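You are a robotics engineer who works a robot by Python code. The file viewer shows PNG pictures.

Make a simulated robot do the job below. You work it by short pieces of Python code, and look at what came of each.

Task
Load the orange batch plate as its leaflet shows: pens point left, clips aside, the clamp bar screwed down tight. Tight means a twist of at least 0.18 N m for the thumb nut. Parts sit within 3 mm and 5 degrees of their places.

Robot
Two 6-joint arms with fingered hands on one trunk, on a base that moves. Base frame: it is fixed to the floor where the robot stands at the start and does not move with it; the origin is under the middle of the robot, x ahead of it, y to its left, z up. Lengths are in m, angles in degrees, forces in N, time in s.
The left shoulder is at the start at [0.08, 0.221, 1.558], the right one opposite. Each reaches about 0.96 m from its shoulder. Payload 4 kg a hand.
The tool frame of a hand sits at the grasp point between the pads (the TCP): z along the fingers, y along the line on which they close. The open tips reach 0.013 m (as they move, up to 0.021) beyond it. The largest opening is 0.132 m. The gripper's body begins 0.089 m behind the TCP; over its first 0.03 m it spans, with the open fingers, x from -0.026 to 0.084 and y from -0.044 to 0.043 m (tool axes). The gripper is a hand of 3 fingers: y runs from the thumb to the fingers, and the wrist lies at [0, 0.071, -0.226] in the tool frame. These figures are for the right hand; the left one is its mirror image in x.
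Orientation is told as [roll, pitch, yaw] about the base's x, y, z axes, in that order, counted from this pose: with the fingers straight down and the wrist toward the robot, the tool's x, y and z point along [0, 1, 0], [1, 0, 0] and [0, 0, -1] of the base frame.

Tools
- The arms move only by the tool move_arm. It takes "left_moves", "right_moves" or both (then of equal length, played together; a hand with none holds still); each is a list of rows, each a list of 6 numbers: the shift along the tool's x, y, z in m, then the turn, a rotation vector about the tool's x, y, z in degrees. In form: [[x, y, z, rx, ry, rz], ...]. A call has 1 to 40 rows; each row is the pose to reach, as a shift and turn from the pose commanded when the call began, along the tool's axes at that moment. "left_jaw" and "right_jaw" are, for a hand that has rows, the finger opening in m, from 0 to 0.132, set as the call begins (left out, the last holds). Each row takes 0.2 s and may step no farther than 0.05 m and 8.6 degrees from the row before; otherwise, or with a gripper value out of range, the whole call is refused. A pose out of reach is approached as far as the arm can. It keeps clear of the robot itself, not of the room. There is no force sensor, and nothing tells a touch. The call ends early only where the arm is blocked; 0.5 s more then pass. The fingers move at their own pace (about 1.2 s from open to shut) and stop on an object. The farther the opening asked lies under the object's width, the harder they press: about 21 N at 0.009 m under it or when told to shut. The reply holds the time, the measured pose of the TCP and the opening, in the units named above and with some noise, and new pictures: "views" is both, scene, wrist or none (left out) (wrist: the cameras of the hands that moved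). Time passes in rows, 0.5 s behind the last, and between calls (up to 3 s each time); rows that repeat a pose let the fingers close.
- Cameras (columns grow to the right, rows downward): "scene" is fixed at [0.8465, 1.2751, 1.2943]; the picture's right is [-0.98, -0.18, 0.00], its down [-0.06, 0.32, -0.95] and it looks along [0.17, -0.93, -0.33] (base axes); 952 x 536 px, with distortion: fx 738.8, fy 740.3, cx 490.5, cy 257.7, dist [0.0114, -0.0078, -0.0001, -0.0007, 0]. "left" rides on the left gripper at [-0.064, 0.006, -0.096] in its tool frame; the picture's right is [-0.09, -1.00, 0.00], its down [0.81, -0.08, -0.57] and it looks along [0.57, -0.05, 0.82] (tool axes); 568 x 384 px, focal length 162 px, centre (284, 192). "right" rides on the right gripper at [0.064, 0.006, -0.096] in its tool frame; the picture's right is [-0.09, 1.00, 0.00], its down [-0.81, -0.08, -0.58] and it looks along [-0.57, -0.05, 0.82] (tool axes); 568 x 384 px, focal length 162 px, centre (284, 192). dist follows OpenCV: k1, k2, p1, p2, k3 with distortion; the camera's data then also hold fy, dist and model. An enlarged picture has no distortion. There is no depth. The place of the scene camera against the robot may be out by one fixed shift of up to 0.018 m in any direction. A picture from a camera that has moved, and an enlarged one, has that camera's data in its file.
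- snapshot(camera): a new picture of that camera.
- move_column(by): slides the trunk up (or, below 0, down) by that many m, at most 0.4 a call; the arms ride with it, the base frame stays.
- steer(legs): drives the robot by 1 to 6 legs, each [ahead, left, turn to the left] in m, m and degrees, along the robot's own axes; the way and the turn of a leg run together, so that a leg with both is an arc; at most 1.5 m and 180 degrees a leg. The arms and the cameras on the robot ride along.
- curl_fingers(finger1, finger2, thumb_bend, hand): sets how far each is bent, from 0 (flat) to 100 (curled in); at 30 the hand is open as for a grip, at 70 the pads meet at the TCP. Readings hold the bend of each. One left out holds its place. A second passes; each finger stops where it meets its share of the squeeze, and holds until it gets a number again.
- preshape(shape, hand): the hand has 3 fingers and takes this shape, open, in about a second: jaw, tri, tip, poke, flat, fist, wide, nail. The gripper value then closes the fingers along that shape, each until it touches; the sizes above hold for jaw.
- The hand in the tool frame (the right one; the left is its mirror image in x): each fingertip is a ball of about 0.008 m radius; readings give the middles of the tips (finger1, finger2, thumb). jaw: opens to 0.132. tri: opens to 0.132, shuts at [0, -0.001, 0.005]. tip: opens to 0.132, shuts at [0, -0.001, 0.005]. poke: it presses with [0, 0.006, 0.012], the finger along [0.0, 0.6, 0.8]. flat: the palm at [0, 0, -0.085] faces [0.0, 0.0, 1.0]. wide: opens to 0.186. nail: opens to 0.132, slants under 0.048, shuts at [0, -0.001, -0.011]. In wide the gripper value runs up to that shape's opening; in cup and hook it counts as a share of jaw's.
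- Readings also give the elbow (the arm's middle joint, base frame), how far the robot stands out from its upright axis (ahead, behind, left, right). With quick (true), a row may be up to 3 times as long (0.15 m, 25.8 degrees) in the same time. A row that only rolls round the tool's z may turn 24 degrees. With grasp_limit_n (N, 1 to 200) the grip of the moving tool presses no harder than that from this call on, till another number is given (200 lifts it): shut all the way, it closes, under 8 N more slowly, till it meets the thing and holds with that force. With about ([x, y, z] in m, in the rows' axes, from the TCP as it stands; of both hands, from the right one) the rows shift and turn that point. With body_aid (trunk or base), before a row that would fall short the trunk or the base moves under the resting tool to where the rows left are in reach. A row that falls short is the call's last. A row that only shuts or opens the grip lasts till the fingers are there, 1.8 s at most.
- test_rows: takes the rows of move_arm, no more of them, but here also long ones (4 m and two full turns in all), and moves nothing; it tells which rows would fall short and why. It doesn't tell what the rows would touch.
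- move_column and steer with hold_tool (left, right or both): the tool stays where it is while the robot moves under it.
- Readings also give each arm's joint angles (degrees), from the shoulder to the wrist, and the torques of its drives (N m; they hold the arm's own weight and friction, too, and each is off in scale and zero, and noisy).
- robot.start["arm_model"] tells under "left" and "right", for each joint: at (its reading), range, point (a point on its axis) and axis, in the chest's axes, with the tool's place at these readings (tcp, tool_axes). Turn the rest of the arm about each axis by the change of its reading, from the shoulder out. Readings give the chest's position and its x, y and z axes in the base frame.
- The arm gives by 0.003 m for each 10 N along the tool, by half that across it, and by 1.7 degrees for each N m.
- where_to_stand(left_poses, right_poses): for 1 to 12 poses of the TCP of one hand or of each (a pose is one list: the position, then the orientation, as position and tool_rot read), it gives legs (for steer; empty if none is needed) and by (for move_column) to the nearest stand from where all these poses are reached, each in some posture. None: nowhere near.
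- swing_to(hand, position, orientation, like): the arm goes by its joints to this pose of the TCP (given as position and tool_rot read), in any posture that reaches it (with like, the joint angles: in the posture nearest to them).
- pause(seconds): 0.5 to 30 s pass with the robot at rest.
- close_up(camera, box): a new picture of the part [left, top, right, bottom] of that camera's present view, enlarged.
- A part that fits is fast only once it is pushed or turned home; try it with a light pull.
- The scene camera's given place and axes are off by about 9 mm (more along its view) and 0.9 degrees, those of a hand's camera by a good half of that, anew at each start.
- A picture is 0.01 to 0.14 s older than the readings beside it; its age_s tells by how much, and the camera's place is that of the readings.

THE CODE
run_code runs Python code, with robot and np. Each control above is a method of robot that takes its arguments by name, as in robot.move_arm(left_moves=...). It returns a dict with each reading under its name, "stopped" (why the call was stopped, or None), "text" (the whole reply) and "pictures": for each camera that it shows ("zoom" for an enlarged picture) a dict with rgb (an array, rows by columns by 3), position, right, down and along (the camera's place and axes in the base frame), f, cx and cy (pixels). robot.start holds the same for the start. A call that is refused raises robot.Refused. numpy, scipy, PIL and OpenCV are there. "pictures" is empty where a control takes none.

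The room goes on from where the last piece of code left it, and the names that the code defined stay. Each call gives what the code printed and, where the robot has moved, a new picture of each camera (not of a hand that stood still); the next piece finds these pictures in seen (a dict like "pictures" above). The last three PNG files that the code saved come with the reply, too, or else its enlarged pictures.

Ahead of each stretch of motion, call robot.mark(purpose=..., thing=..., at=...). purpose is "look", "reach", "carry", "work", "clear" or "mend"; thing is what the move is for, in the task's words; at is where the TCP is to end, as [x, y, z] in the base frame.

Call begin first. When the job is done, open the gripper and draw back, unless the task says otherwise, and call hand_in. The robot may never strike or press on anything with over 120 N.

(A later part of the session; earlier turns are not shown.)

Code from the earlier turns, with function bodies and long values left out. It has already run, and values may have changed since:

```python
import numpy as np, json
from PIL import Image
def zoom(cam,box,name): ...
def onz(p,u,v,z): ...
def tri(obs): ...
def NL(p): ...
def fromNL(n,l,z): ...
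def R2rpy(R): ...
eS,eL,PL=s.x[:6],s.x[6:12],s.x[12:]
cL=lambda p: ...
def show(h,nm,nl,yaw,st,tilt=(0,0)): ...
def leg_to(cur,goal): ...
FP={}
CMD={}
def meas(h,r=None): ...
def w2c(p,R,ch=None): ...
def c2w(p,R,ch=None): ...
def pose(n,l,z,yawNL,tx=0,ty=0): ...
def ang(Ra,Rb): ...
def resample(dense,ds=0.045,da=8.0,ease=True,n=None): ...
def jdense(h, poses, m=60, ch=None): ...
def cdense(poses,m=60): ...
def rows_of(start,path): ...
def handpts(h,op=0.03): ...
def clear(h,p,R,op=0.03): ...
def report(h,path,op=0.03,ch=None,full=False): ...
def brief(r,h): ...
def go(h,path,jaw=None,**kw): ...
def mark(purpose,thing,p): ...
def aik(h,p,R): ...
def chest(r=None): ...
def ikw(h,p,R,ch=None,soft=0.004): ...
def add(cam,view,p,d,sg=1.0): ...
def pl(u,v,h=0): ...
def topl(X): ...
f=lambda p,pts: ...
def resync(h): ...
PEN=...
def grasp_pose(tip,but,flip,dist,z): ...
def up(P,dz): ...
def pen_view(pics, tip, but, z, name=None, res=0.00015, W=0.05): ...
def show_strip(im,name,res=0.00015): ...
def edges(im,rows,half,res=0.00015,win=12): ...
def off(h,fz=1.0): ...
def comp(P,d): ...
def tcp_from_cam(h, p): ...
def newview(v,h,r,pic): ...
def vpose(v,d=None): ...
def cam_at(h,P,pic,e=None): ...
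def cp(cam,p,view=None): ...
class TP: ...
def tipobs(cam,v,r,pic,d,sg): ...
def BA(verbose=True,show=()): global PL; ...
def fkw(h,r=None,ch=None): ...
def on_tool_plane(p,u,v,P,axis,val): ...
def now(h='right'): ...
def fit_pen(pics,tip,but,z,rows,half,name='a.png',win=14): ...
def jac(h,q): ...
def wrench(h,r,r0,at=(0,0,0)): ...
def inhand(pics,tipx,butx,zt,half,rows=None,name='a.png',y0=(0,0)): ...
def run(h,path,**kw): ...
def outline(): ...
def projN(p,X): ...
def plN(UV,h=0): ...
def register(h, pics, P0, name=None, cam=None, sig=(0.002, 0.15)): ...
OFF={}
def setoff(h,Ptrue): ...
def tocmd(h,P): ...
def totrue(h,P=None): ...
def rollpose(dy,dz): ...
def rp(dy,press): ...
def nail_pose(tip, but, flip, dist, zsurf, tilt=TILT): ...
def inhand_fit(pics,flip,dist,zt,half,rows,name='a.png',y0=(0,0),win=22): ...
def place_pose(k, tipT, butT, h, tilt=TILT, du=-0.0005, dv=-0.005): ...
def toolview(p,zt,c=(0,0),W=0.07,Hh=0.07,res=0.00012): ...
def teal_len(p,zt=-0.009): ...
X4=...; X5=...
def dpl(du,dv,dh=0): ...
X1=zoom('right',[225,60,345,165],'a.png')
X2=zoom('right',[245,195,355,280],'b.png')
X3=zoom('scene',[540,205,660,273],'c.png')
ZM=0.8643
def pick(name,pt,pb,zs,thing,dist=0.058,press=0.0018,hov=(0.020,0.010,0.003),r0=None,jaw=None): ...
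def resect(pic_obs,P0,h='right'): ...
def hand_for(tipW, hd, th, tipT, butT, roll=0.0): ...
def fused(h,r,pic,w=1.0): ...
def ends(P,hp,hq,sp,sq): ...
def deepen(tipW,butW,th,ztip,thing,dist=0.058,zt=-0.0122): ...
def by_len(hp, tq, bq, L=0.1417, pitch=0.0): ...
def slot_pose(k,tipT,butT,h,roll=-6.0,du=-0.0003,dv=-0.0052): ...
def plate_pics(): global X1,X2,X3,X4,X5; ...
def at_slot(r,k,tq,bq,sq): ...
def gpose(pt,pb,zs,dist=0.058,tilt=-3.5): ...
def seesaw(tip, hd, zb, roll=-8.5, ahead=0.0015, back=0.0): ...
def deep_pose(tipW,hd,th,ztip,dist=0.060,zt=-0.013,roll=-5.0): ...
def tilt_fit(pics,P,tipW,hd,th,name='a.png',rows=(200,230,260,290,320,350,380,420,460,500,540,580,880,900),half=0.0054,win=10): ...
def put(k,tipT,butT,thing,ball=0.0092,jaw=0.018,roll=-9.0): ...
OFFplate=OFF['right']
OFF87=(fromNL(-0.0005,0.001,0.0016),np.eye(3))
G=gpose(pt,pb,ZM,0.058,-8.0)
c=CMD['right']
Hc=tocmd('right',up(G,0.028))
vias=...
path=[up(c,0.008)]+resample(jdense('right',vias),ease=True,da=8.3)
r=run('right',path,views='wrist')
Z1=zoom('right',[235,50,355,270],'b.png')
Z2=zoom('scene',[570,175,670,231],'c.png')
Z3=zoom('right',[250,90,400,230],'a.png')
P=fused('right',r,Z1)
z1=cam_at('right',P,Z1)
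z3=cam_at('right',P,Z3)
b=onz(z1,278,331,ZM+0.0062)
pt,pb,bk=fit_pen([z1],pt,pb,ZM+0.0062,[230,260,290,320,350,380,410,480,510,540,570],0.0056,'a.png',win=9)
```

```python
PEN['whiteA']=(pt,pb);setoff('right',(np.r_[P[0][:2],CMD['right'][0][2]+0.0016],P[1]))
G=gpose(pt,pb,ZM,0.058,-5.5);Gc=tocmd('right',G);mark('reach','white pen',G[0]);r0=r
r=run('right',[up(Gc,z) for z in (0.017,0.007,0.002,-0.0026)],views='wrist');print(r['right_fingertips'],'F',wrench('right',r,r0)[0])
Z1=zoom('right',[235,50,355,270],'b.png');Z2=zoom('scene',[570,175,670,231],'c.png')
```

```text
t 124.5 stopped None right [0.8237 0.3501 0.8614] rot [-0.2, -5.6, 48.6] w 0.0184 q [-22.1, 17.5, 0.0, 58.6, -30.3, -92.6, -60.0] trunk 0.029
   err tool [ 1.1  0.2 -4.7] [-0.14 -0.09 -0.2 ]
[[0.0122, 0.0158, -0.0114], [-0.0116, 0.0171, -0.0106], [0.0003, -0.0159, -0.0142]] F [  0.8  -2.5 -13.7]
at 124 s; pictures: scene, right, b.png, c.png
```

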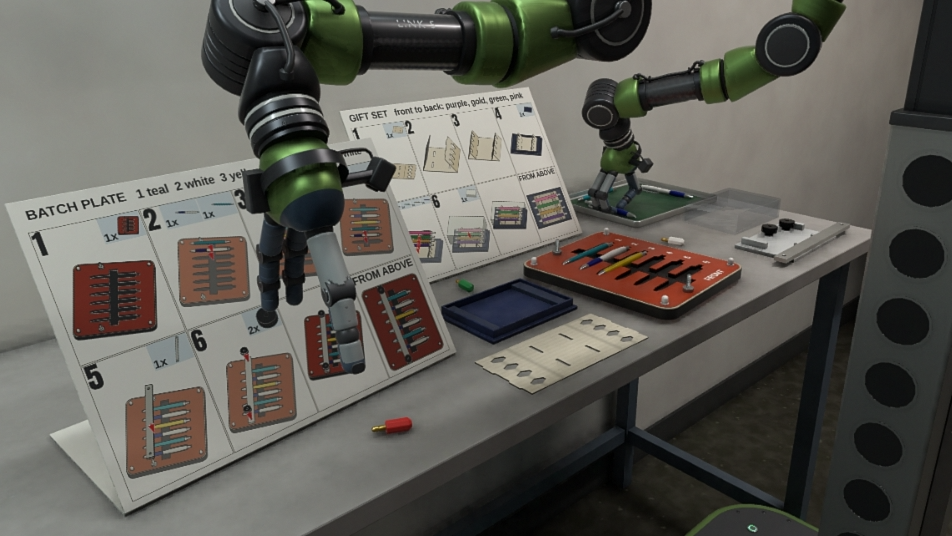

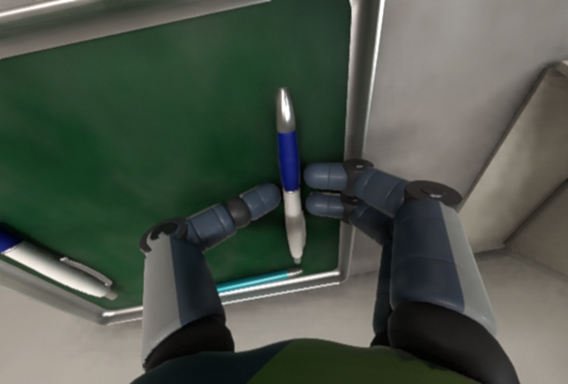

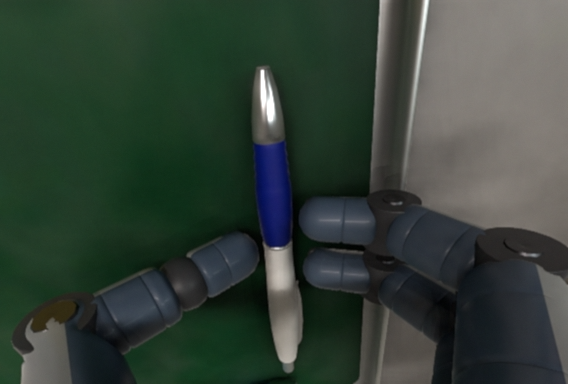

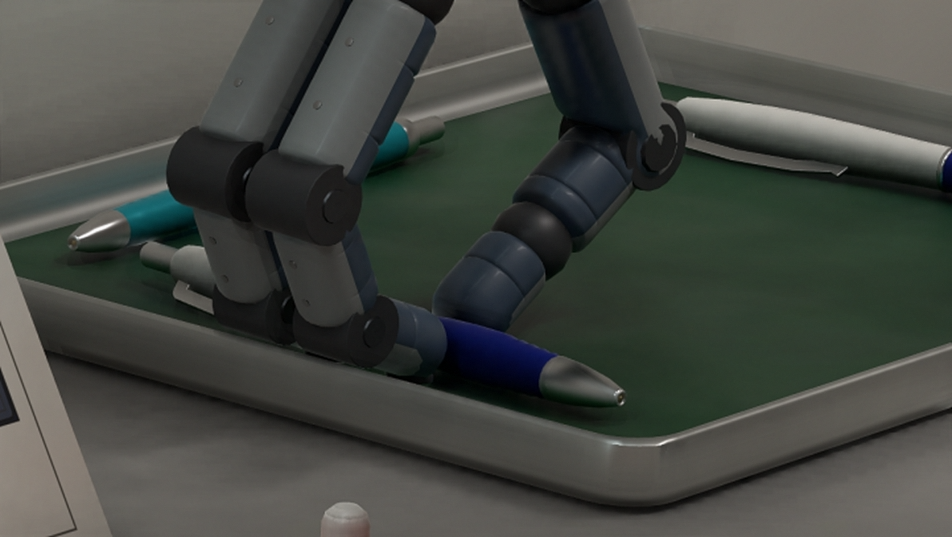

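```python
r=go('right',[up(CMD['right'],0.0005)],jaw=0.0,grasp_limit_n=4.5,views='wrist');print(r['right_fingertips'],'F',wrench('right',r,r0)[0])
Z1=zoom('right',[235,50,355,270],'b.png');Z2=zoom('scene',[570,175,670,231],'c.png')
tT,bT,bk=inhand_fit([Z1],False,0.057,-0.0105,0.0058,[230,260,290,320,740,780,820,860],'a.png',win=10);print(tT,bT)
```

```text
t 125.4 stopped None right [0.8242 0.351  0.8615] rot [-0.4, -5.4, 48.6] w 0.0097 q [-22.2, 17.6, 0.0, 58.4, -30.5, -92.6, -59.8] trunk 0.029
   err tool [ 0.7  1.1 -4.2] [ 0.06 -0.29 -0.2 ]
[[0.0121, 0.0116, -0.0115], [-0.012, 0.0107, -0.0108], [-0.0001, -0.012, -0.014]] F [-0.  -1.7 -7.5]
[[230.0, -0.2, 10.6], [260.0, -0.2, 11.4], [290.0, -0.2, 12.3], [320.0, -0.2, 12.3], [740.0, -0.5, 12.3], [780.0, -0.8, 11.6], [820.0, -0.5, 11.7], [860.0, -0.1, 12.0]]
[ 0.0569 -0.0014 -0.0105] [-0.085  -0.0017 -0.0105]
at 125 s; pictures: scene, right, b.png, c.png, a.png
```

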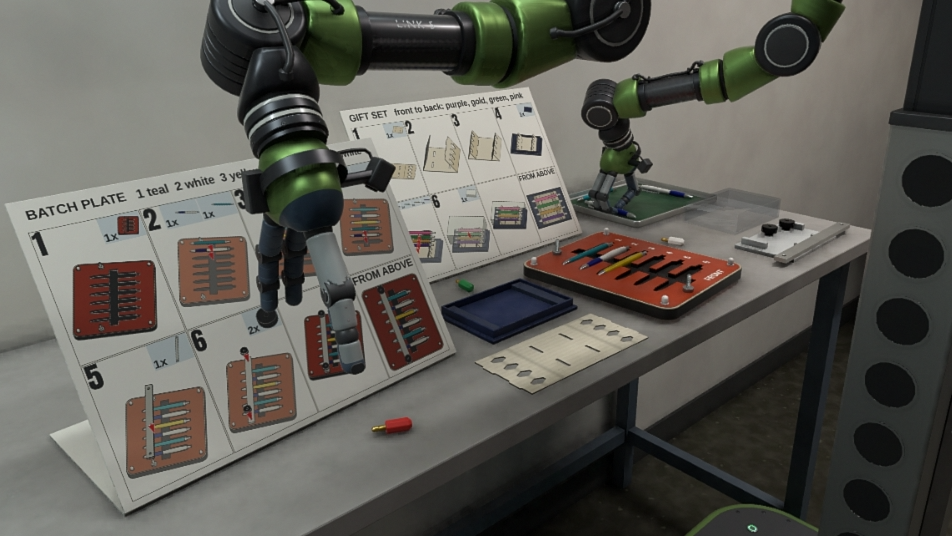

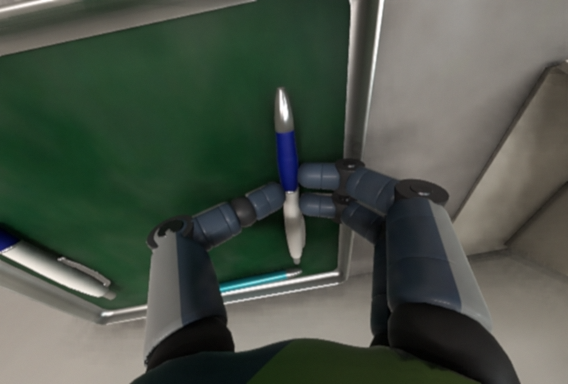

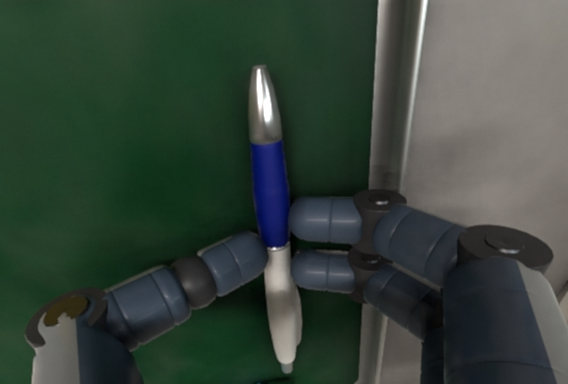

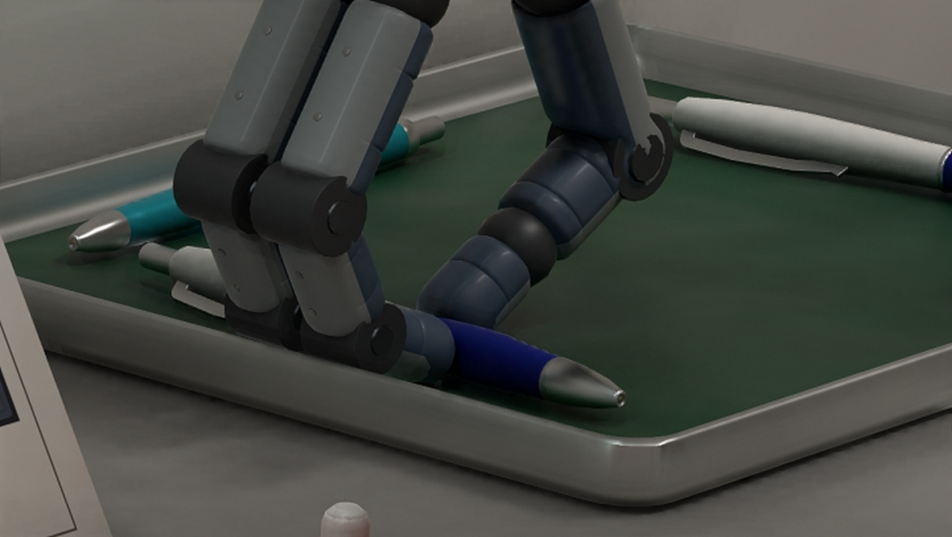

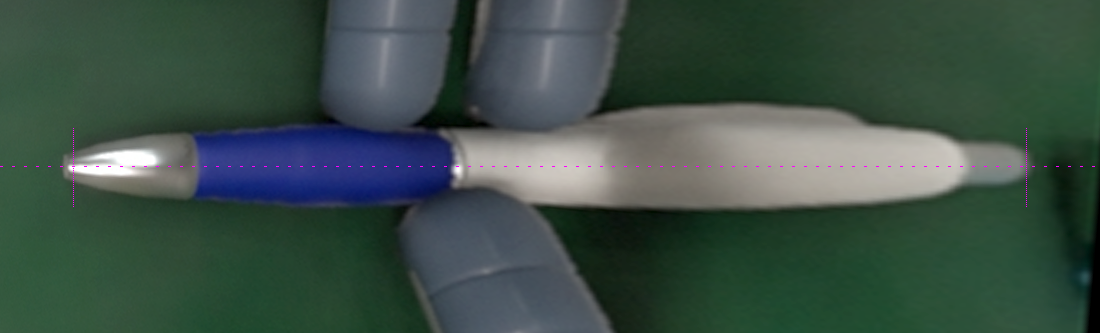

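```python
P=fused('right',r,Z1);print(NL(P[0]),NL(totrue('right')[0]))
tipT=np.array([0.0585,-0.0014,-0.010]);butT=np.array([-0.0835,-0.0013,-0.010])
tW=P[0]+P[1]@tipT;bW=P[0]+P[1]@butT;print(NL(tW),NL(bW))
d=NL(tW-bW);hd=np.degrees(np.arctan2(d[1],d[0]));print(hd)
n0,l0=NL(tW)[:2]
steps=[(2,-1,-3,13.2),(12,-4,-6.5,20.3),(30,-8,-8,23.5),(48,-12,-8,23.8),(60,-14,-7.8,22.8),(64.5,-15,-7.4,21.0)]
pp=[hand_for(fromNL(n0-s/1e3,l0+l/1e3,ZM+h/1e3),hd,th,tipT,butT,roll=-5.3) for s,l,th,h in steps]
mark('carry','white pen',pp[-1][0]);r0=r
r=run('right',[tocmd('right',p_) for p_ in pp],views='wrist');print(r['right_fingertips'])
Z1=zoom('right',[235,50,355,270],'a.png');Z2=zoom('scene',[590,180,690,236],'b.png')
```

```text
[0.8239 0.3513 0.8601] [0.8232 0.3512 0.8588]
[0.7654 0.3541 0.8697] [0.9069 0.3417 0.8702]
175.01402003687554
t 127.1 stopped None right [0.759  0.3351 0.8691] rot [7.2, -5.1, 47.9] w 0.008 q [-21.9, 10.1, 0.0, 69.8, -28.2, -101.5, -65.8] trunk 0.029
   err tool [ 0.6 -0.2 -2.7] [ 0.11 -0.14 -0.01]
[[0.0121, 0.0116, -0.0115], [-0.012, 0.0107, -0.0108], [0.0003, -0.0121, -0.0126]]
at 127 s; pictures: scene, right, a.png, b.png
```

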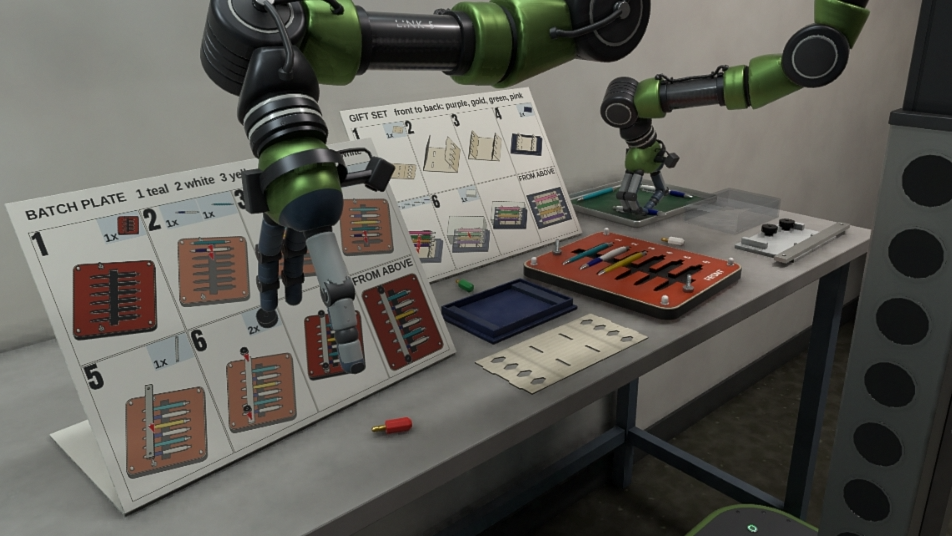

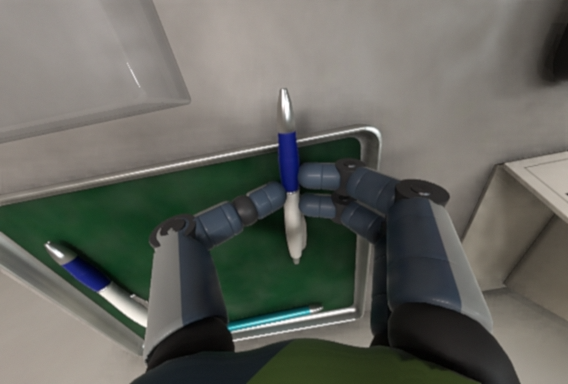

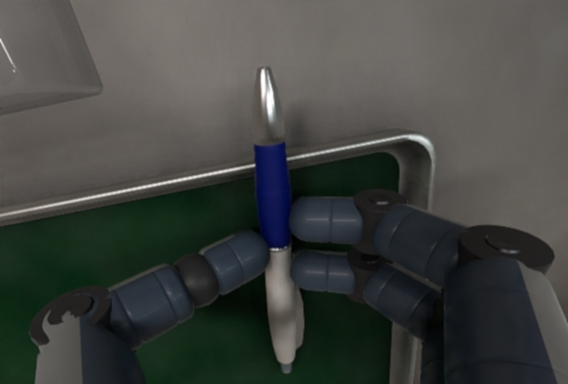

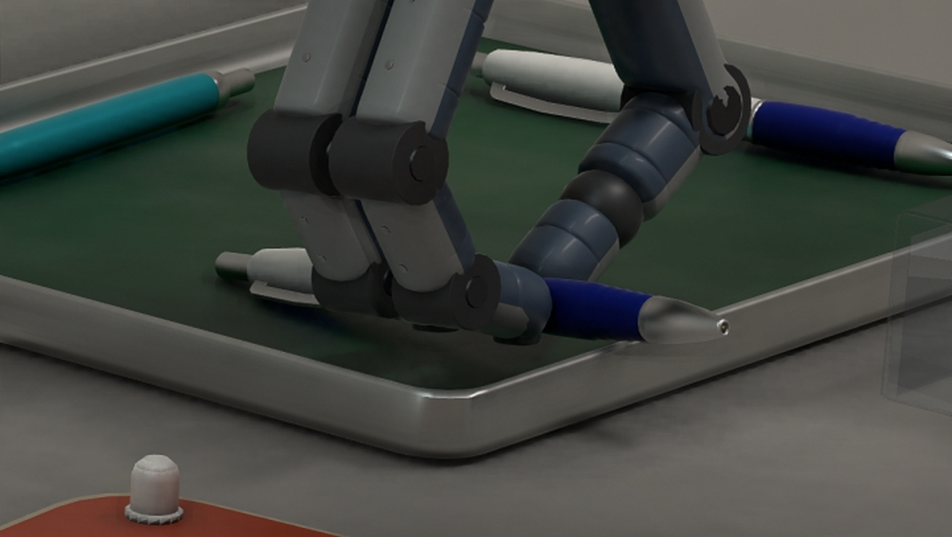

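```python
P=fused('right',r,Z1);print(NL(P[0]),NL(totrue('right')[0]))
E4=ends(P,Z1,[(264,67),(287,367)],Z2,[(724,327),(222,265)])
tT,bT,bk=inhand_fit([Z1],False,0.0585,-0.010,0.0058,[230,260,290,320,820,860],'a.png',win=10);print(tT,bT)
```

```text
[0.7586 0.3362 0.8686] [0.7576 0.3364 0.868 ]
world [0.702  0.3401 0.886 ] above mat 21.7 tool [ 58.4  -0.1 -10.2] miss 0.2
world [0.8411 0.3271 0.8673] above mat 3.0 tool [-82.5  -1.   -9.3] miss 1.0
len 0.14089835147918825
[[230.0, -0.0, 9.8], [260.0, 0.1, 10.2], [290.0, -0.0, 11.8], [320.0, -0.1, 12.6], [820.0, -0.2, 12.0], [860.0, -0.2, 11.7]]
[ 0.0584 -0.0003 -0.01  ] [-0.0834 -0.0021 -0.01  ]
at 127 s; pictures: a.png
```

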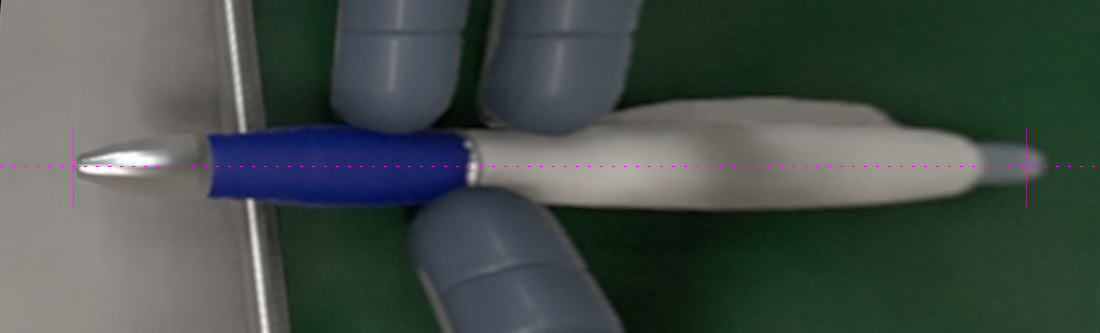

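```python
setoff('right',P)
tW=P[0]+P[1]@np.array([0.0582,-0.0003,-0.010]);bW=P[0]+P[1]@np.array([-0.0834,-0.0013,-0.0096]);d=NL(tW-bW);hd=np.degrees(np.arctan2(d[1],d[0]))
Dp=deep_pose(tW,hd,-7.4,0.0212,dist=0.058,zt=-0.0126,roll=-3.0);D=tocmd('right',Dp);c=CMD['right'];print((c[1].T@(D[0]-c[0])*1e3).round(1))
mark('reach','white pen',Dp[0]);r0=r
r=run('right',[c,D],jaw=0.0185,grasp_limit_n=200)
r=go('right',[D],jaw=0.0,grasp_limit_n=4.5,views='wrist');print(r['right_fingertips'])
Z1=zoom('right',[235,50,355,270],'b.png');Z2=zoom('scene',[590,180,690,236],'c.png')
tT,bT,bk=inhand_fit([Z1],False,0.058,-0.0126,0.0058,[230,260,290,320,820,860],'a.png',win=10);print(tT,bT)
```

```text
[ 0.2 -0.4  3. ]
t 128.8 stopped None right [0.758  0.3367 0.8637] rot [7.5, -3.2, 47.8] w 0.0182 q [-22.9, 11.1, 0.0, 67.4, -29.3, -101.8, -64.5] trunk 0.029
   err tool [ 0.8  1.2 -0.1] [-0.17  0.   -0.07]
t 129.9 stopped None right [0.7578 0.3362 0.8641] rot [7.5, -3.2, 47.8] w 0.0065 q [-22.8, 11.0, 0.0, 67.6, -29.4, -101.9, -64.6] trunk 0.029
   err tool [ 1.1  0.7 -0.5] [-0.17  0.   -0.07]
[[0.0124, 0.0119, -0.0112], [-0.0125, 0.0114, -0.0114], [-0.0002, -0.0126, -0.0123]]
[[230.0, -0.2, 10.0], [260.0, -0.2, 10.5], [290.0, -0.2, 12.2], [320.0, -0.1, 12.9], [820.0, 0.1, 13.2], [860.0, 0.1, 12.5]]
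[ 0.0579 -0.0019 -0.0126] [-0.0839  0.0016 -0.0126]
at 130 s; pictures: scene, right, b.png, c.png, a.png
```

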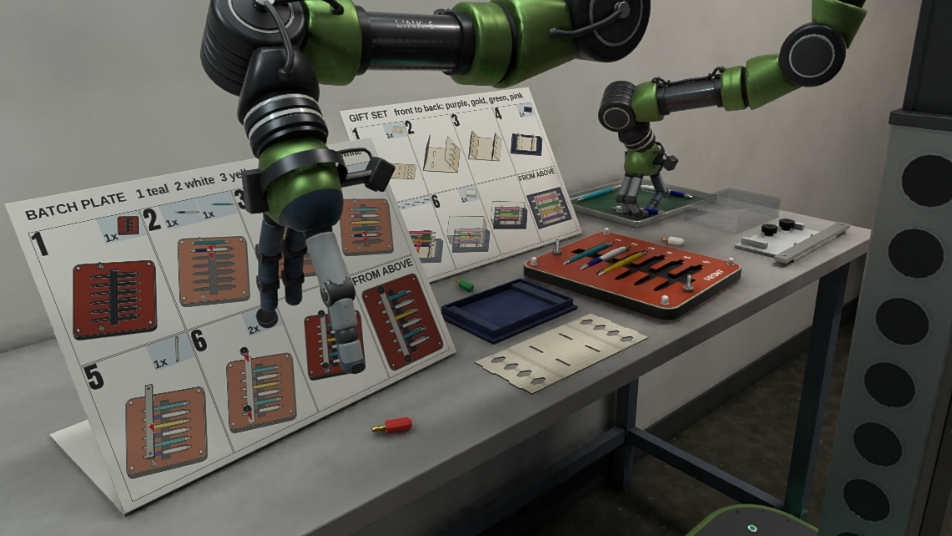

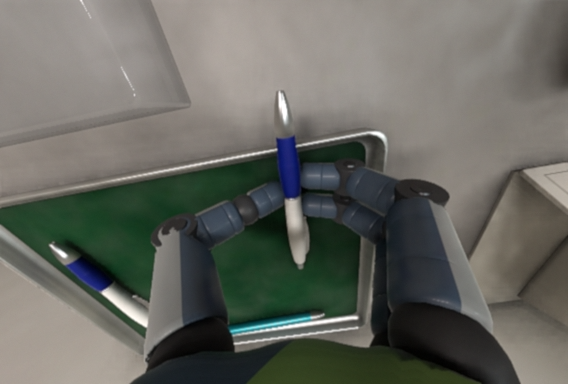

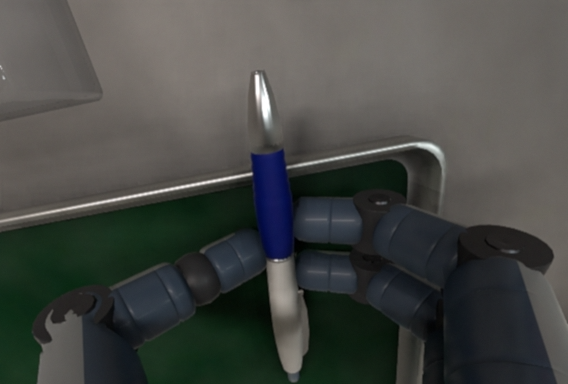

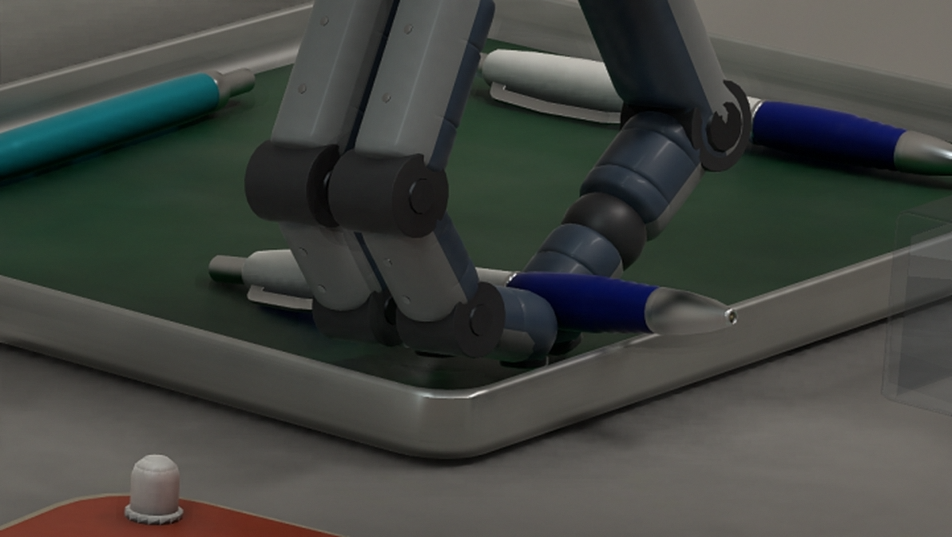

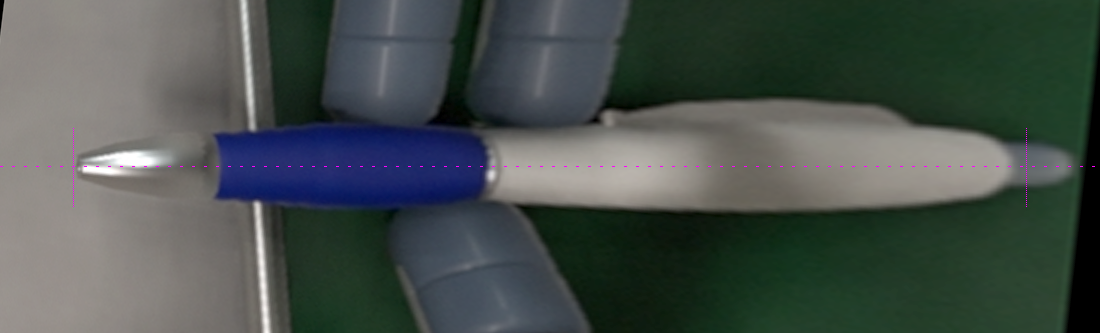

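```python
P=fused('right',r,Z1);print(NL(P[0]),NL(totrue('right')[0]))
Z3=zoom('right',[255,215,345,280],'a.png');z3=cam_at('right',P,Z3)
E4=ends(P,Z1,[(259,71),(268,152),(281,260),(294,378)],Z2,[(731,317),(652,309),(513,292),(214,268)])
```

```text
[0.7578 0.3361 0.8645] [0.758  0.3361 0.8656]
world [0.702  0.3387 0.8879] above mat 23.6 tool [ 58.3  -1.7 -16.1] miss 0.8
world [0.722  0.3374 0.8851] above mat 20.8 tool [ 38.1  -1.1 -15.9] miss 0.5
world [0.7598 0.3346 0.8809] above mat 16.6 tool [  0.   -0.3 -16.6] miss 2.4
world [0.8422 0.3294 0.8677] above mat 3.4 tool [-83.6   2.  -14.1] miss 1.1
len 0.02017625312501634
at 130 s; pictures: a.png
```

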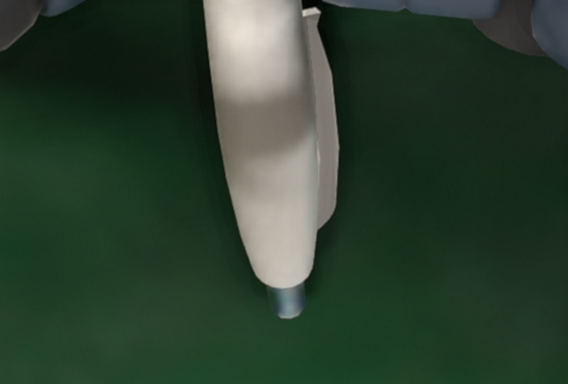

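```python
tipT,butT=np.array([0.0583,-0.0017,-0.0162]),np.array([-0.0836,0.0016,-0.0143])
c=CMD['right'];OFF['right']=OFFplate
S=slot_pose(4,tipT,butT,0.022,roll=-7.0);Sc=tocmd('right',S)
vias=[up(c,0.007),up(c,0.024),pose(0.735,0.38,0.922,64,-17,3),pose(0.69,0.46,0.93,40,-25),pose(0.605,0.58,0.915,14,-14),Sc]
path=[up(c,0.007)]+resample(jdense('right',vias),ds=0.049,da=8.4);report('right',path,full=True)
print([round((p[0]+p[1]@butT)[2],3) for p in path],[round((p[0]+p[1]@tipT)[2],3) for p in path])
print(robot.test_rows(right_moves=rows_of(c,path))['text'])
```

```text
[0.759 0.335 0.87 ] [ 7. -3. 84.] [ -22.   11.    0.   68.  -30. -103.  -65.]
[0.759 0.337 0.893] [ 7. -4. 84.] [ -22.   10.    0.   74.  -30. -106.  -67.]
[0.752 0.352 0.91 ] [ 4. -8. 78.] [ -23.    6.    0.   82.  -25. -109.  -61.]
[0.743 0.367 0.917] [  4. -13.  71.] [ -23.    4.    0.   87.  -19. -110.  -54.]
[0.736 0.379 0.922] [  3. -17.  64.] [ -23.    1.    0.   90.  -14. -111.  -46.]
[0.729 0.394 0.925] [  2. -20.  57.] [ -25.   -1.    0.   93.  -10. -110.  -36.]
[0.716 0.42  0.928] [  0. -23.  50.] [ -30.   -3.    0.   96.   -6. -109.  -22.]
[0.697 0.45  0.93 ] [ -0. -25.  43.] [ -36.   -5.    0.   98.   -2. -109.   -7.]
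[0.678 0.48  0.929] [  1. -25.  34.] [ -42.   -4.    0.   97.    3. -108.    7.]
[0.657 0.517 0.926] [  2. -23.  26.] [ -48.   -1.    0.   94.    8. -108.   22.]
[0.631 0.554 0.921] [  1. -19.  19.] [ -54.    3.    0.   88.   13. -108.   36.]
[0.603 0.582 0.914] [ -0. -14.  14.] [ -58.    7.    0.   82.   19. -108.   47.]
[0.579 0.608 0.899] [-1. -9.  7.] [ -60.   11.    0.   74.   25. -104.   55.]
[0.569 0.621 0.891] [-1. -7.  4.] [ -61.   13.    0.   70.   28. -101.   58.]
right 14 rows, joint margin 4.2 {'wall': 0.126, 'leaf2': 0.09, 'leaf1': 0.29, 'box': 0.045, 'nuts': 0.098, 'studs': 0.054}
[np.float64(0.874), np.float64(0.898), np.float64(0.918), np.float64(0.926), np.float64(0.931), np.float64(0.936), np.float64(0.941), np.float64(0.944), np.float64(0.942), np.float64(0.937), np.float64(0.933), np.float64(0.929), np.float64(0.915), np.float64(0.906)] [np.float64(0.894), np.float64(0.916), np.float64(0.93), np.float64(0.936), np.float64(0.94), np.float64(0.941), np.float64(0.942), np.float64(0.943), np.float64(0.944), np.float64(0.942), np.float64(0.937), np.float64(0.93), np.float64(0.915), np.float64(0.906)]
every row is in reach
right fingertips at the last pose, as now bent (base frame): [[0.841, 0.166, 0.903], [0.828, 0.146, 0.904], [0.815, 0.169, 0.901]]
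at 130 s; pictures: scene
```

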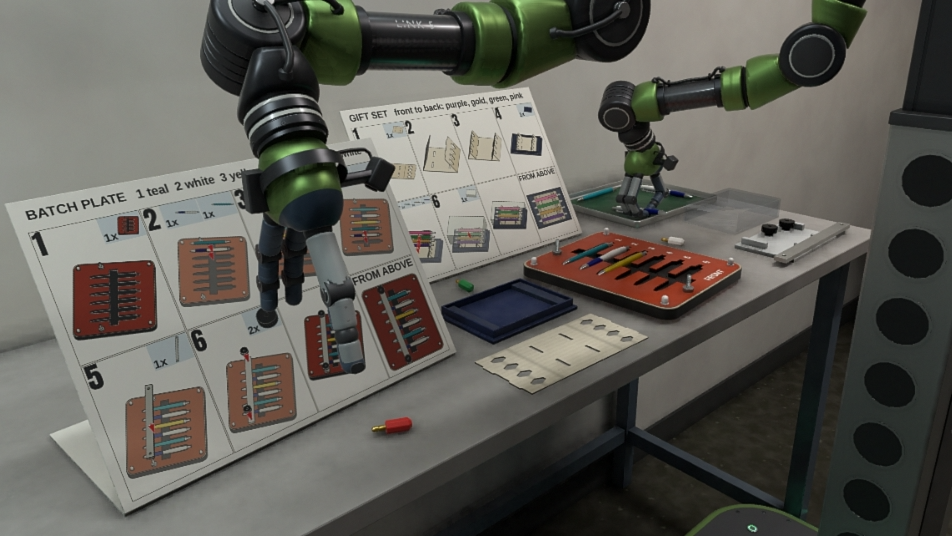

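```python
mark('carry','white pen',S[0]-[0,0,0.01])
r=run('right',path,views='wrist');print(r['right_fingertips']);plate_pics()
```

```text
t 133.4 stopped None right [0.569  0.6199 0.8883] rot [-0.6, -7.0, -32.7] w 0.0063 q [-61.3, 13.5, 0.0, 69.2, 27.6, -101.0, 58.5] trunk 0.029
   err tool [-0.9 -0.4  2.5] [-0.06  0.02 -0.18]
[[0.0125, 0.0118, -0.0111], [-0.0125, 0.0114, -0.0114], [-0.0002, -0.0126, -0.0123]]
at 133 s; pictures: scene, right, a.png, b.png, c.png
```

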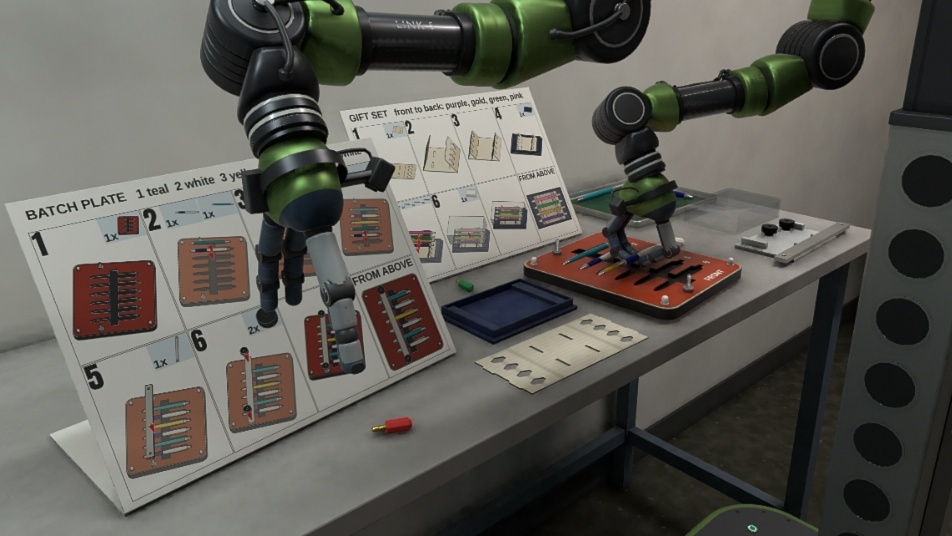

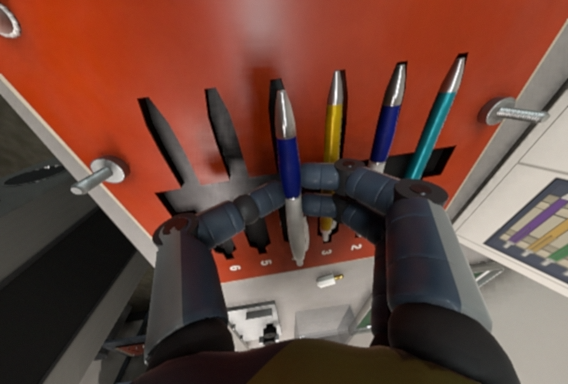

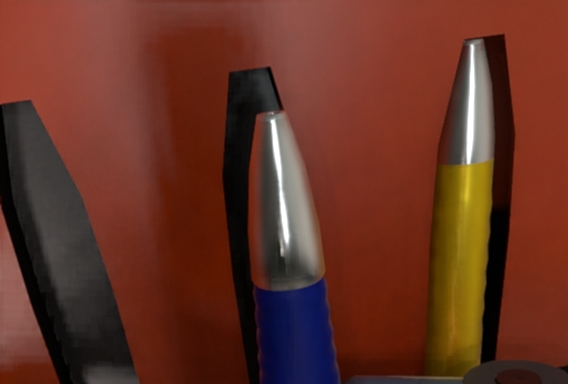

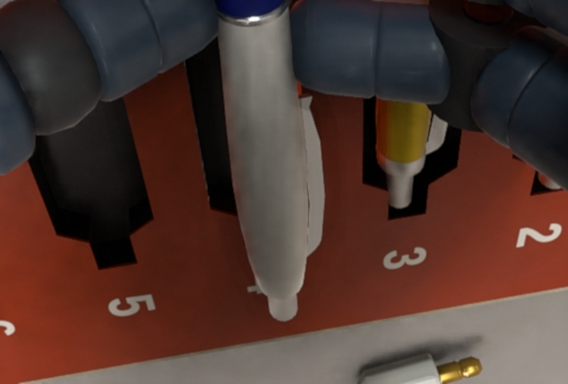

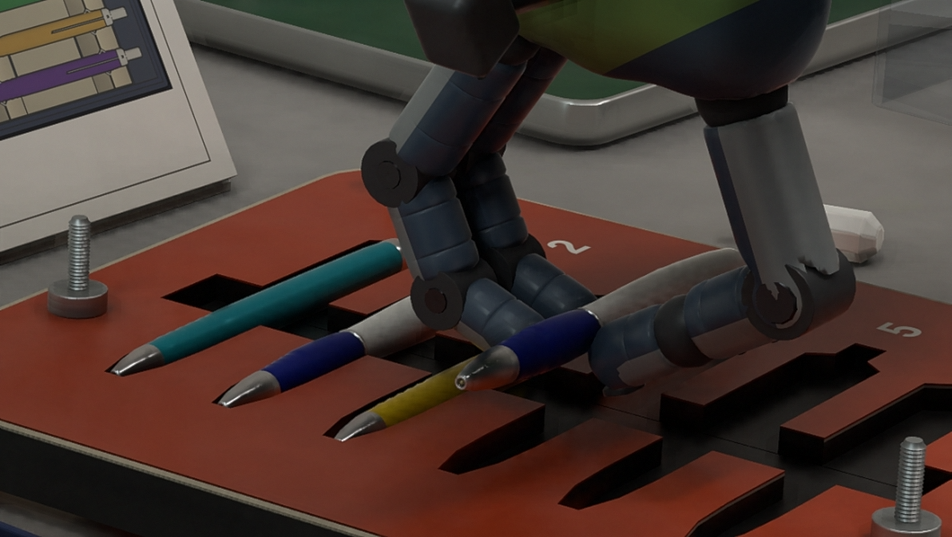

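```python
tipT,butT=at_slot(r,4,(271,113),(283,308),(461,381))
tT,bT,bk=inhand_fit([X5],False,0.058,-0.0155,0.0058,[230,260,290,320,820,860],'a.png',win=10);print(tT,bT)
```

```text
register: n 261 inl 237 med 0.1 d mm [-0.42  0.29 -0.86] deg [-0.15  0.33 -0.02]
off [-0.0016 -0.0004 -0.0031]
tip tool [ 57.9  -1.3 -18.9] miss 0.6
but tool [-83.9   1.5 -11.1]
tip [ 0.1 64.4 22.6] but [  1.4 -77.5  17.6] balls [np.float64(17.1), np.float64(17.8), np.float64(15.7)]
[[230.0, -0.2, 10.1], [260.0, 0.1, 11.4], [290.0, 0.0, 11.8], [320.0, -0.2, 12.2], [820.0, -0.2, 11.2], [860.0, 0.2, 11.4]]
[ 0.0579 -0.0013 -0.0155] [-0.0839  0.0013 -0.0155]
at 133 s; pictures: a.png
```

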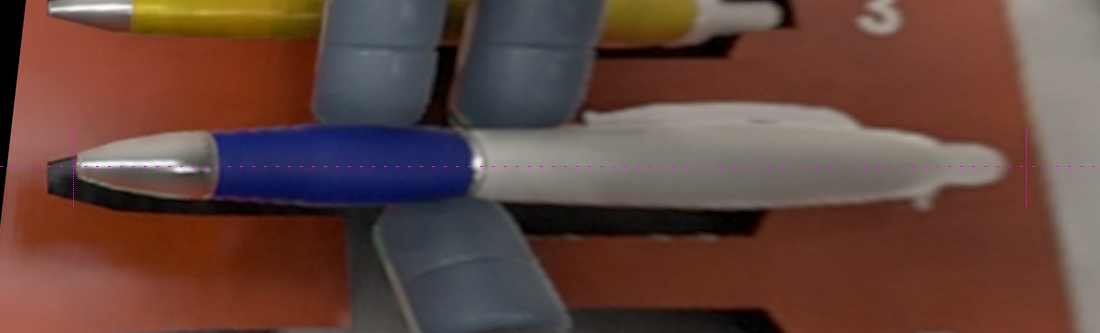

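```python
tipT,butT=np.array([0.0579,-0.0013,-0.0189]),np.array([-0.0839,0.0014,-0.0113])
r=put(4,tipT,butT,'white pen',ball=0.0088,jaw=0.0185);plate_pics()
```

```text
pen axis at release 12.2 mm
t 134.3 stopped None right [0.567  0.6222 0.8824] rot [-2.2, -9.1, -33.1] w 0.0066 q [-62.8, 14.0, 0.0, 67.7, 25.5, -99.1, 60.4] trunk 0.029
   err tool [ 0.6 -1.7 -0.1] [ 0.06  0.34 -0.03]
F [ 0.2  0.8 -4. ]
t 135.7 stopped None right [0.5686 0.6219 0.8823] rot [-2.5, -9.3, -33.0] w 0.0195 q [-62.9, 14.1, 0.0, 67.7, 25.4, -99.2, 60.5] trunk 0.029
   err tool [ 0.3 -0.1  0.3] [-0.14  0.05 -0.12]
at 136 s; pictures: scene, right, a.png, b.png, c.png
```

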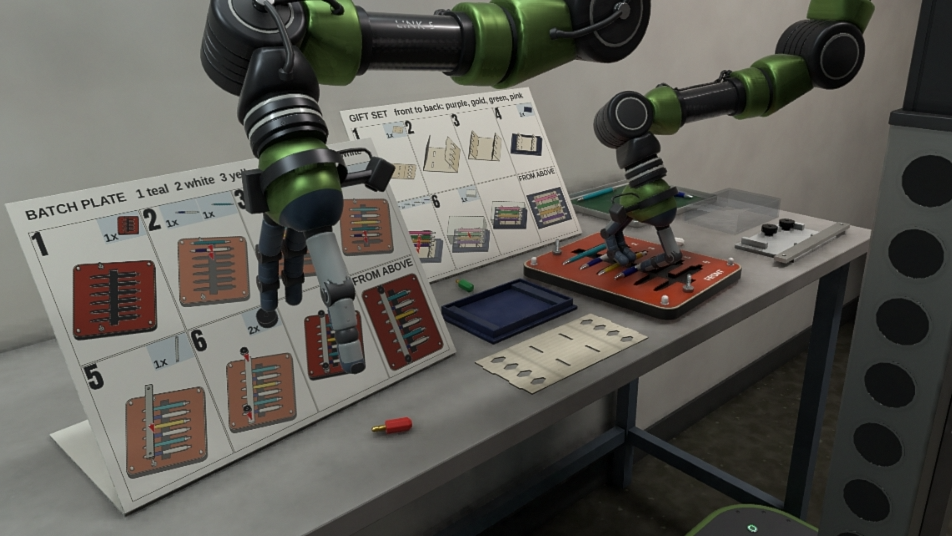

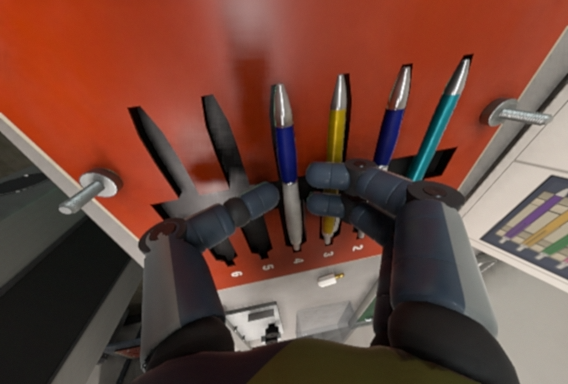

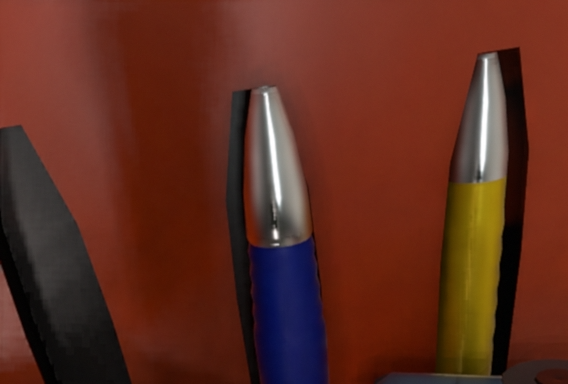

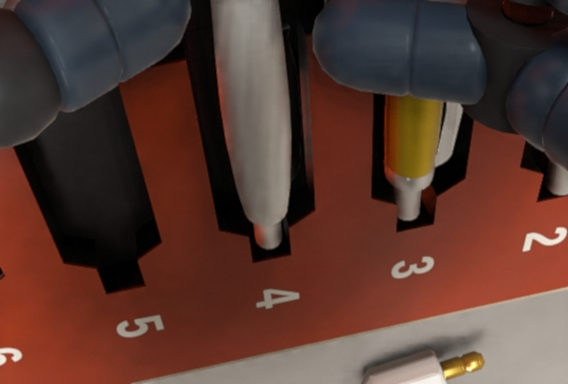

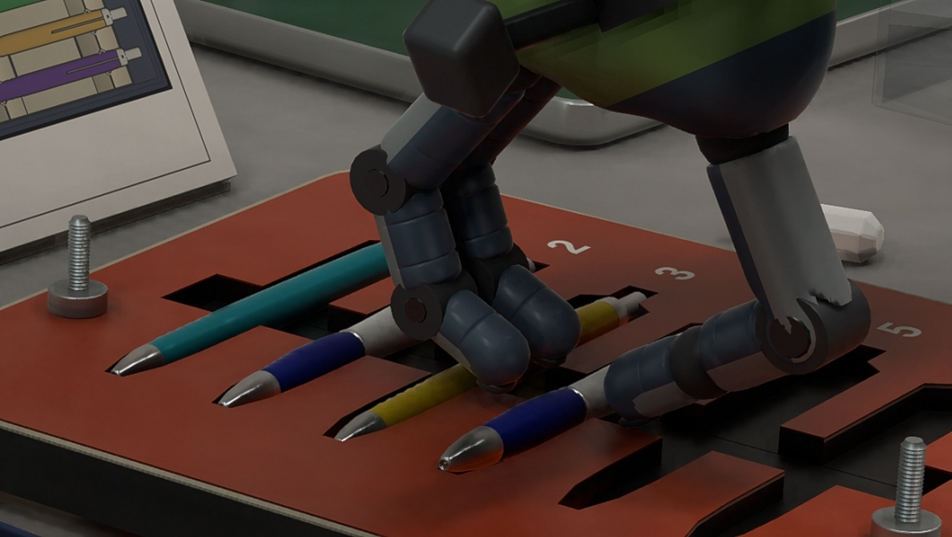

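```python
P=register('right',[X4,X1,X2],fused('right',r,X4));setoff('right',P)
x1=cam_at('right',P,X1);x2=cam_at('right',P,X2);x5=cam_at('right',P,X5);x3=cp('scene',X3);u0=[(3.5-4)*PL[4],0,0]
for nm,hq,sq in [('tip',(263,88),(444,464)),('junc',(281,243),(492,443))]:
    X,e=tri([(x1,*hq),(x3,*sq)]);print(nm,((topl(X)-u0)*1e3).round(1),e)
print('balls',[((topl(P[0]+P[1]@np.array(t))-u0)*1e3).round(1) for t in r['right_fingertips']])
A=zoom('right',[268,180,328,262],'a.png');Image.fromarray((255*(A['rgb']/255)**0.5).astype(np.uint8)).resize((1136,768),Image.BICUBIC).save('a.png')
B=zoom('scene',[600,255,650,285],'b.png')
t,b,bk=fit_pen([x1,x2,x5],pl(u0[0]+0.001,0.069,0.001),pl(u0[0],-0.073,0.001),PL[2]+0.001,[230,260,290,320,350,780,820,860],0.0058,'c.png',win=9);print((topl(t)-u0)*1e3,(topl(b)-u0)*1e3)
```

```text
register: n 307 inl 291 med 0.11 d mm [-0.59  0.67  0.66] deg [ 0.27  0.18 -0.25]
tip [ 0.9 68.3  1.8] [0.00015234881831652304, 0.0001523488183166598]
junc [ 0.7 48.2  1.5] [0.0005630575761821163, 0.0005630575761822746]
balls [array([17.8, 19.5, 12.5]), array([17. , -3. , 13.3]), array([-17.7,   9.1,   9.8])]
[[230.0, 0.4, 10.7], [260.0, 0.3, 11.4], [290.0, 0.2, 11.4], [320.0, 0.1, 12.2], [350.0, 0.1, 12.2], [780.0, -0.0, 12.8], [820.0, -0.0, 12.1], [860.0, -0.1, 11.4]]
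[ 1.39   68.9451  1.    ] [ -0.2607 -72.9462   1.    ]
at 136 s; pictures: a.png, b.png, c.png
```

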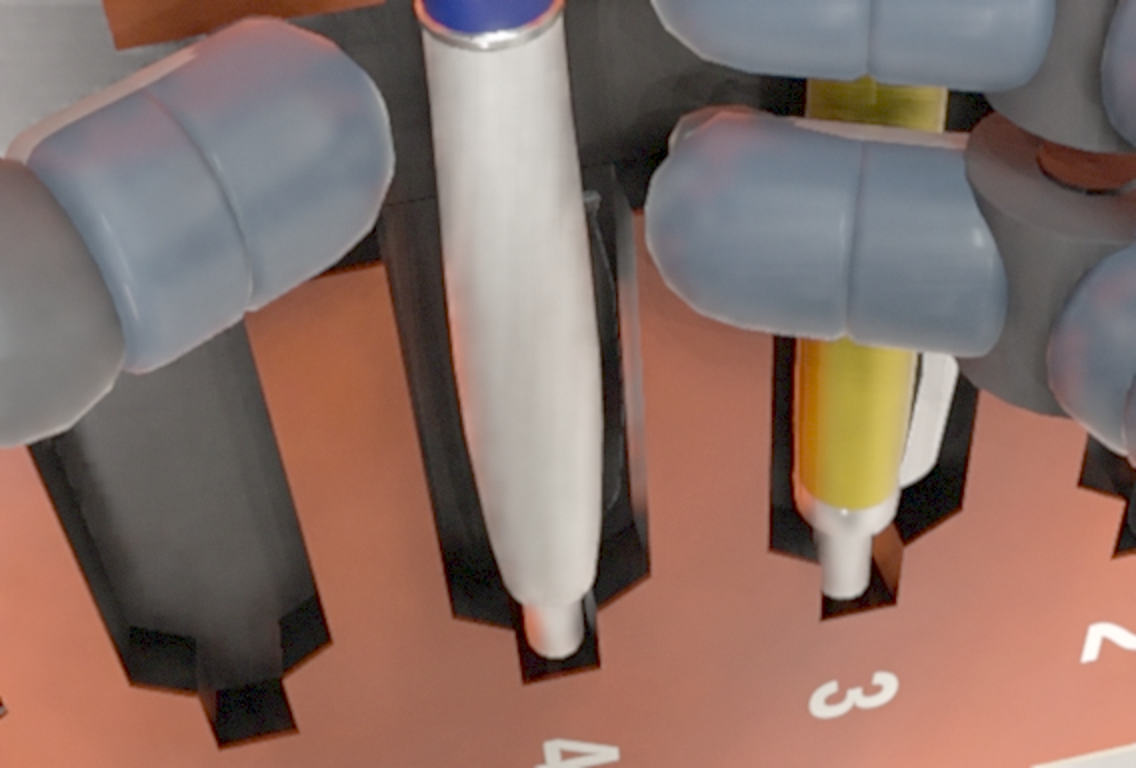

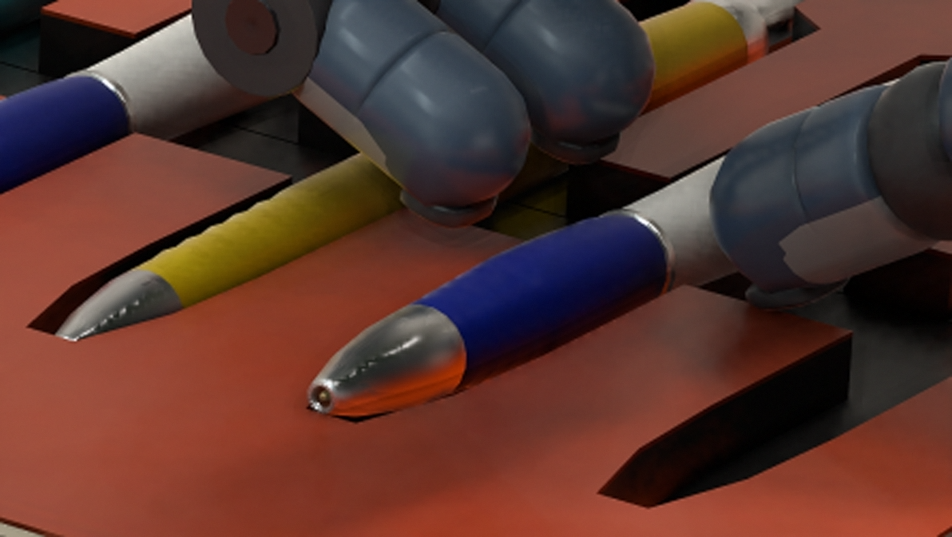

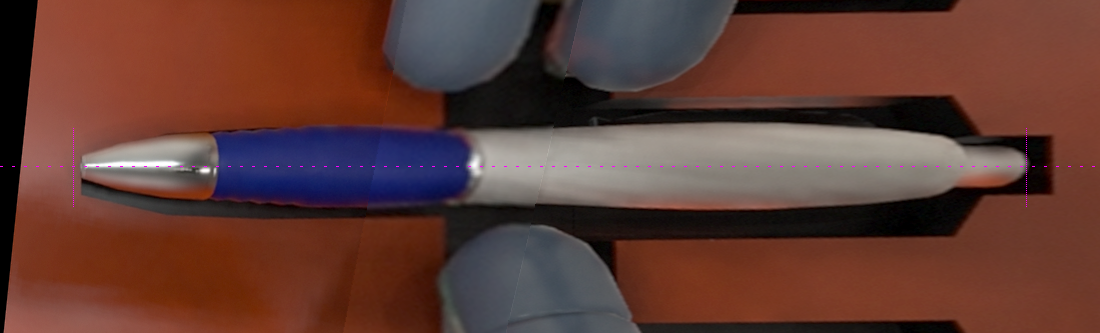

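```python
tT=np.array([0.061,-0.0005,-0.005]);bT=np.array([-0.081,-0.0005,-0.005])
def over(k,v_tip,hball,roll,du=0.0005):
    tf=np.array([[0.012,0.012,-0.011],[-0.012,0.012,-0.011]])
    mk=lambda h:hand_for(pl((3.5-k)*PL[4]+du,v_tip,h),PL[3]+90+36.5,0.0,tT,bT,roll)
    S=mk(0);return mk(hball-min(topl(S[0]+S[1]@t)[2] for t in tf))
A1=over(4,0.0683,0.0095,-5.0);A2=over(4,0.0655,0.0098,-9.0,du=-0.0003)
print([((topl(A1[0]+A1[1]@np.array(t))-u0)*1e3).round(1) for t in r['right_fingertips']])
mark('mend','white pen',A2[0]);r0=r
r=run('right',[tocmd('right',A1)]);print(wrench('right',r,r0)[0])
a1=tocmd('right',A1);a2=tocmd('right',A2)
r=run('right',[a1,a1,a1,a1,cdense([a1,a2],3)[1],a2],jaw=0.0,grasp_limit_n=3,views='wrist');print(r['right_fingertips'],wrench('right',r,r0)[0]);plate_pics()
```

```text
[array([17.6, 18.7, 10.2]), array([17.4, -3.8,  9.9]), array([-17.8,   7.4,   9.4])]
t 136.5 stopped None right [0.5671 0.6226 0.8836] rot [0.1, -5.5, -31.9] w 0.0189 q [-60.8, 14.3, 0.0, 67.0, 28.6, -100.6, 56.5] trunk 0.029
   err tool [ 1.8 -0.5 -2.9] [-0.24  0.16  0.09]
[ 0.6  0.8 -0.5]
t 138.8 stopped None right [0.5667 0.6205 0.8799] rot [0.1, -9.3, -31.9] w 0.0019 q [-62.3, 12.4, 0.0, 69.8, 25.9, -98.7, 57.8] trunk 0.029
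   err tool [ 2.5 -0.9  0.3] [-0.04  0.15  0.09]
[[0.0114, 0.0087, -0.011], [-0.012, 0.0086, -0.0106], [-0.0001, -0.009, -0.0117]] [ 1.8 -1.3  1.3]
at 139 s; pictures: scene, right, a.png, b.png, c.png
```

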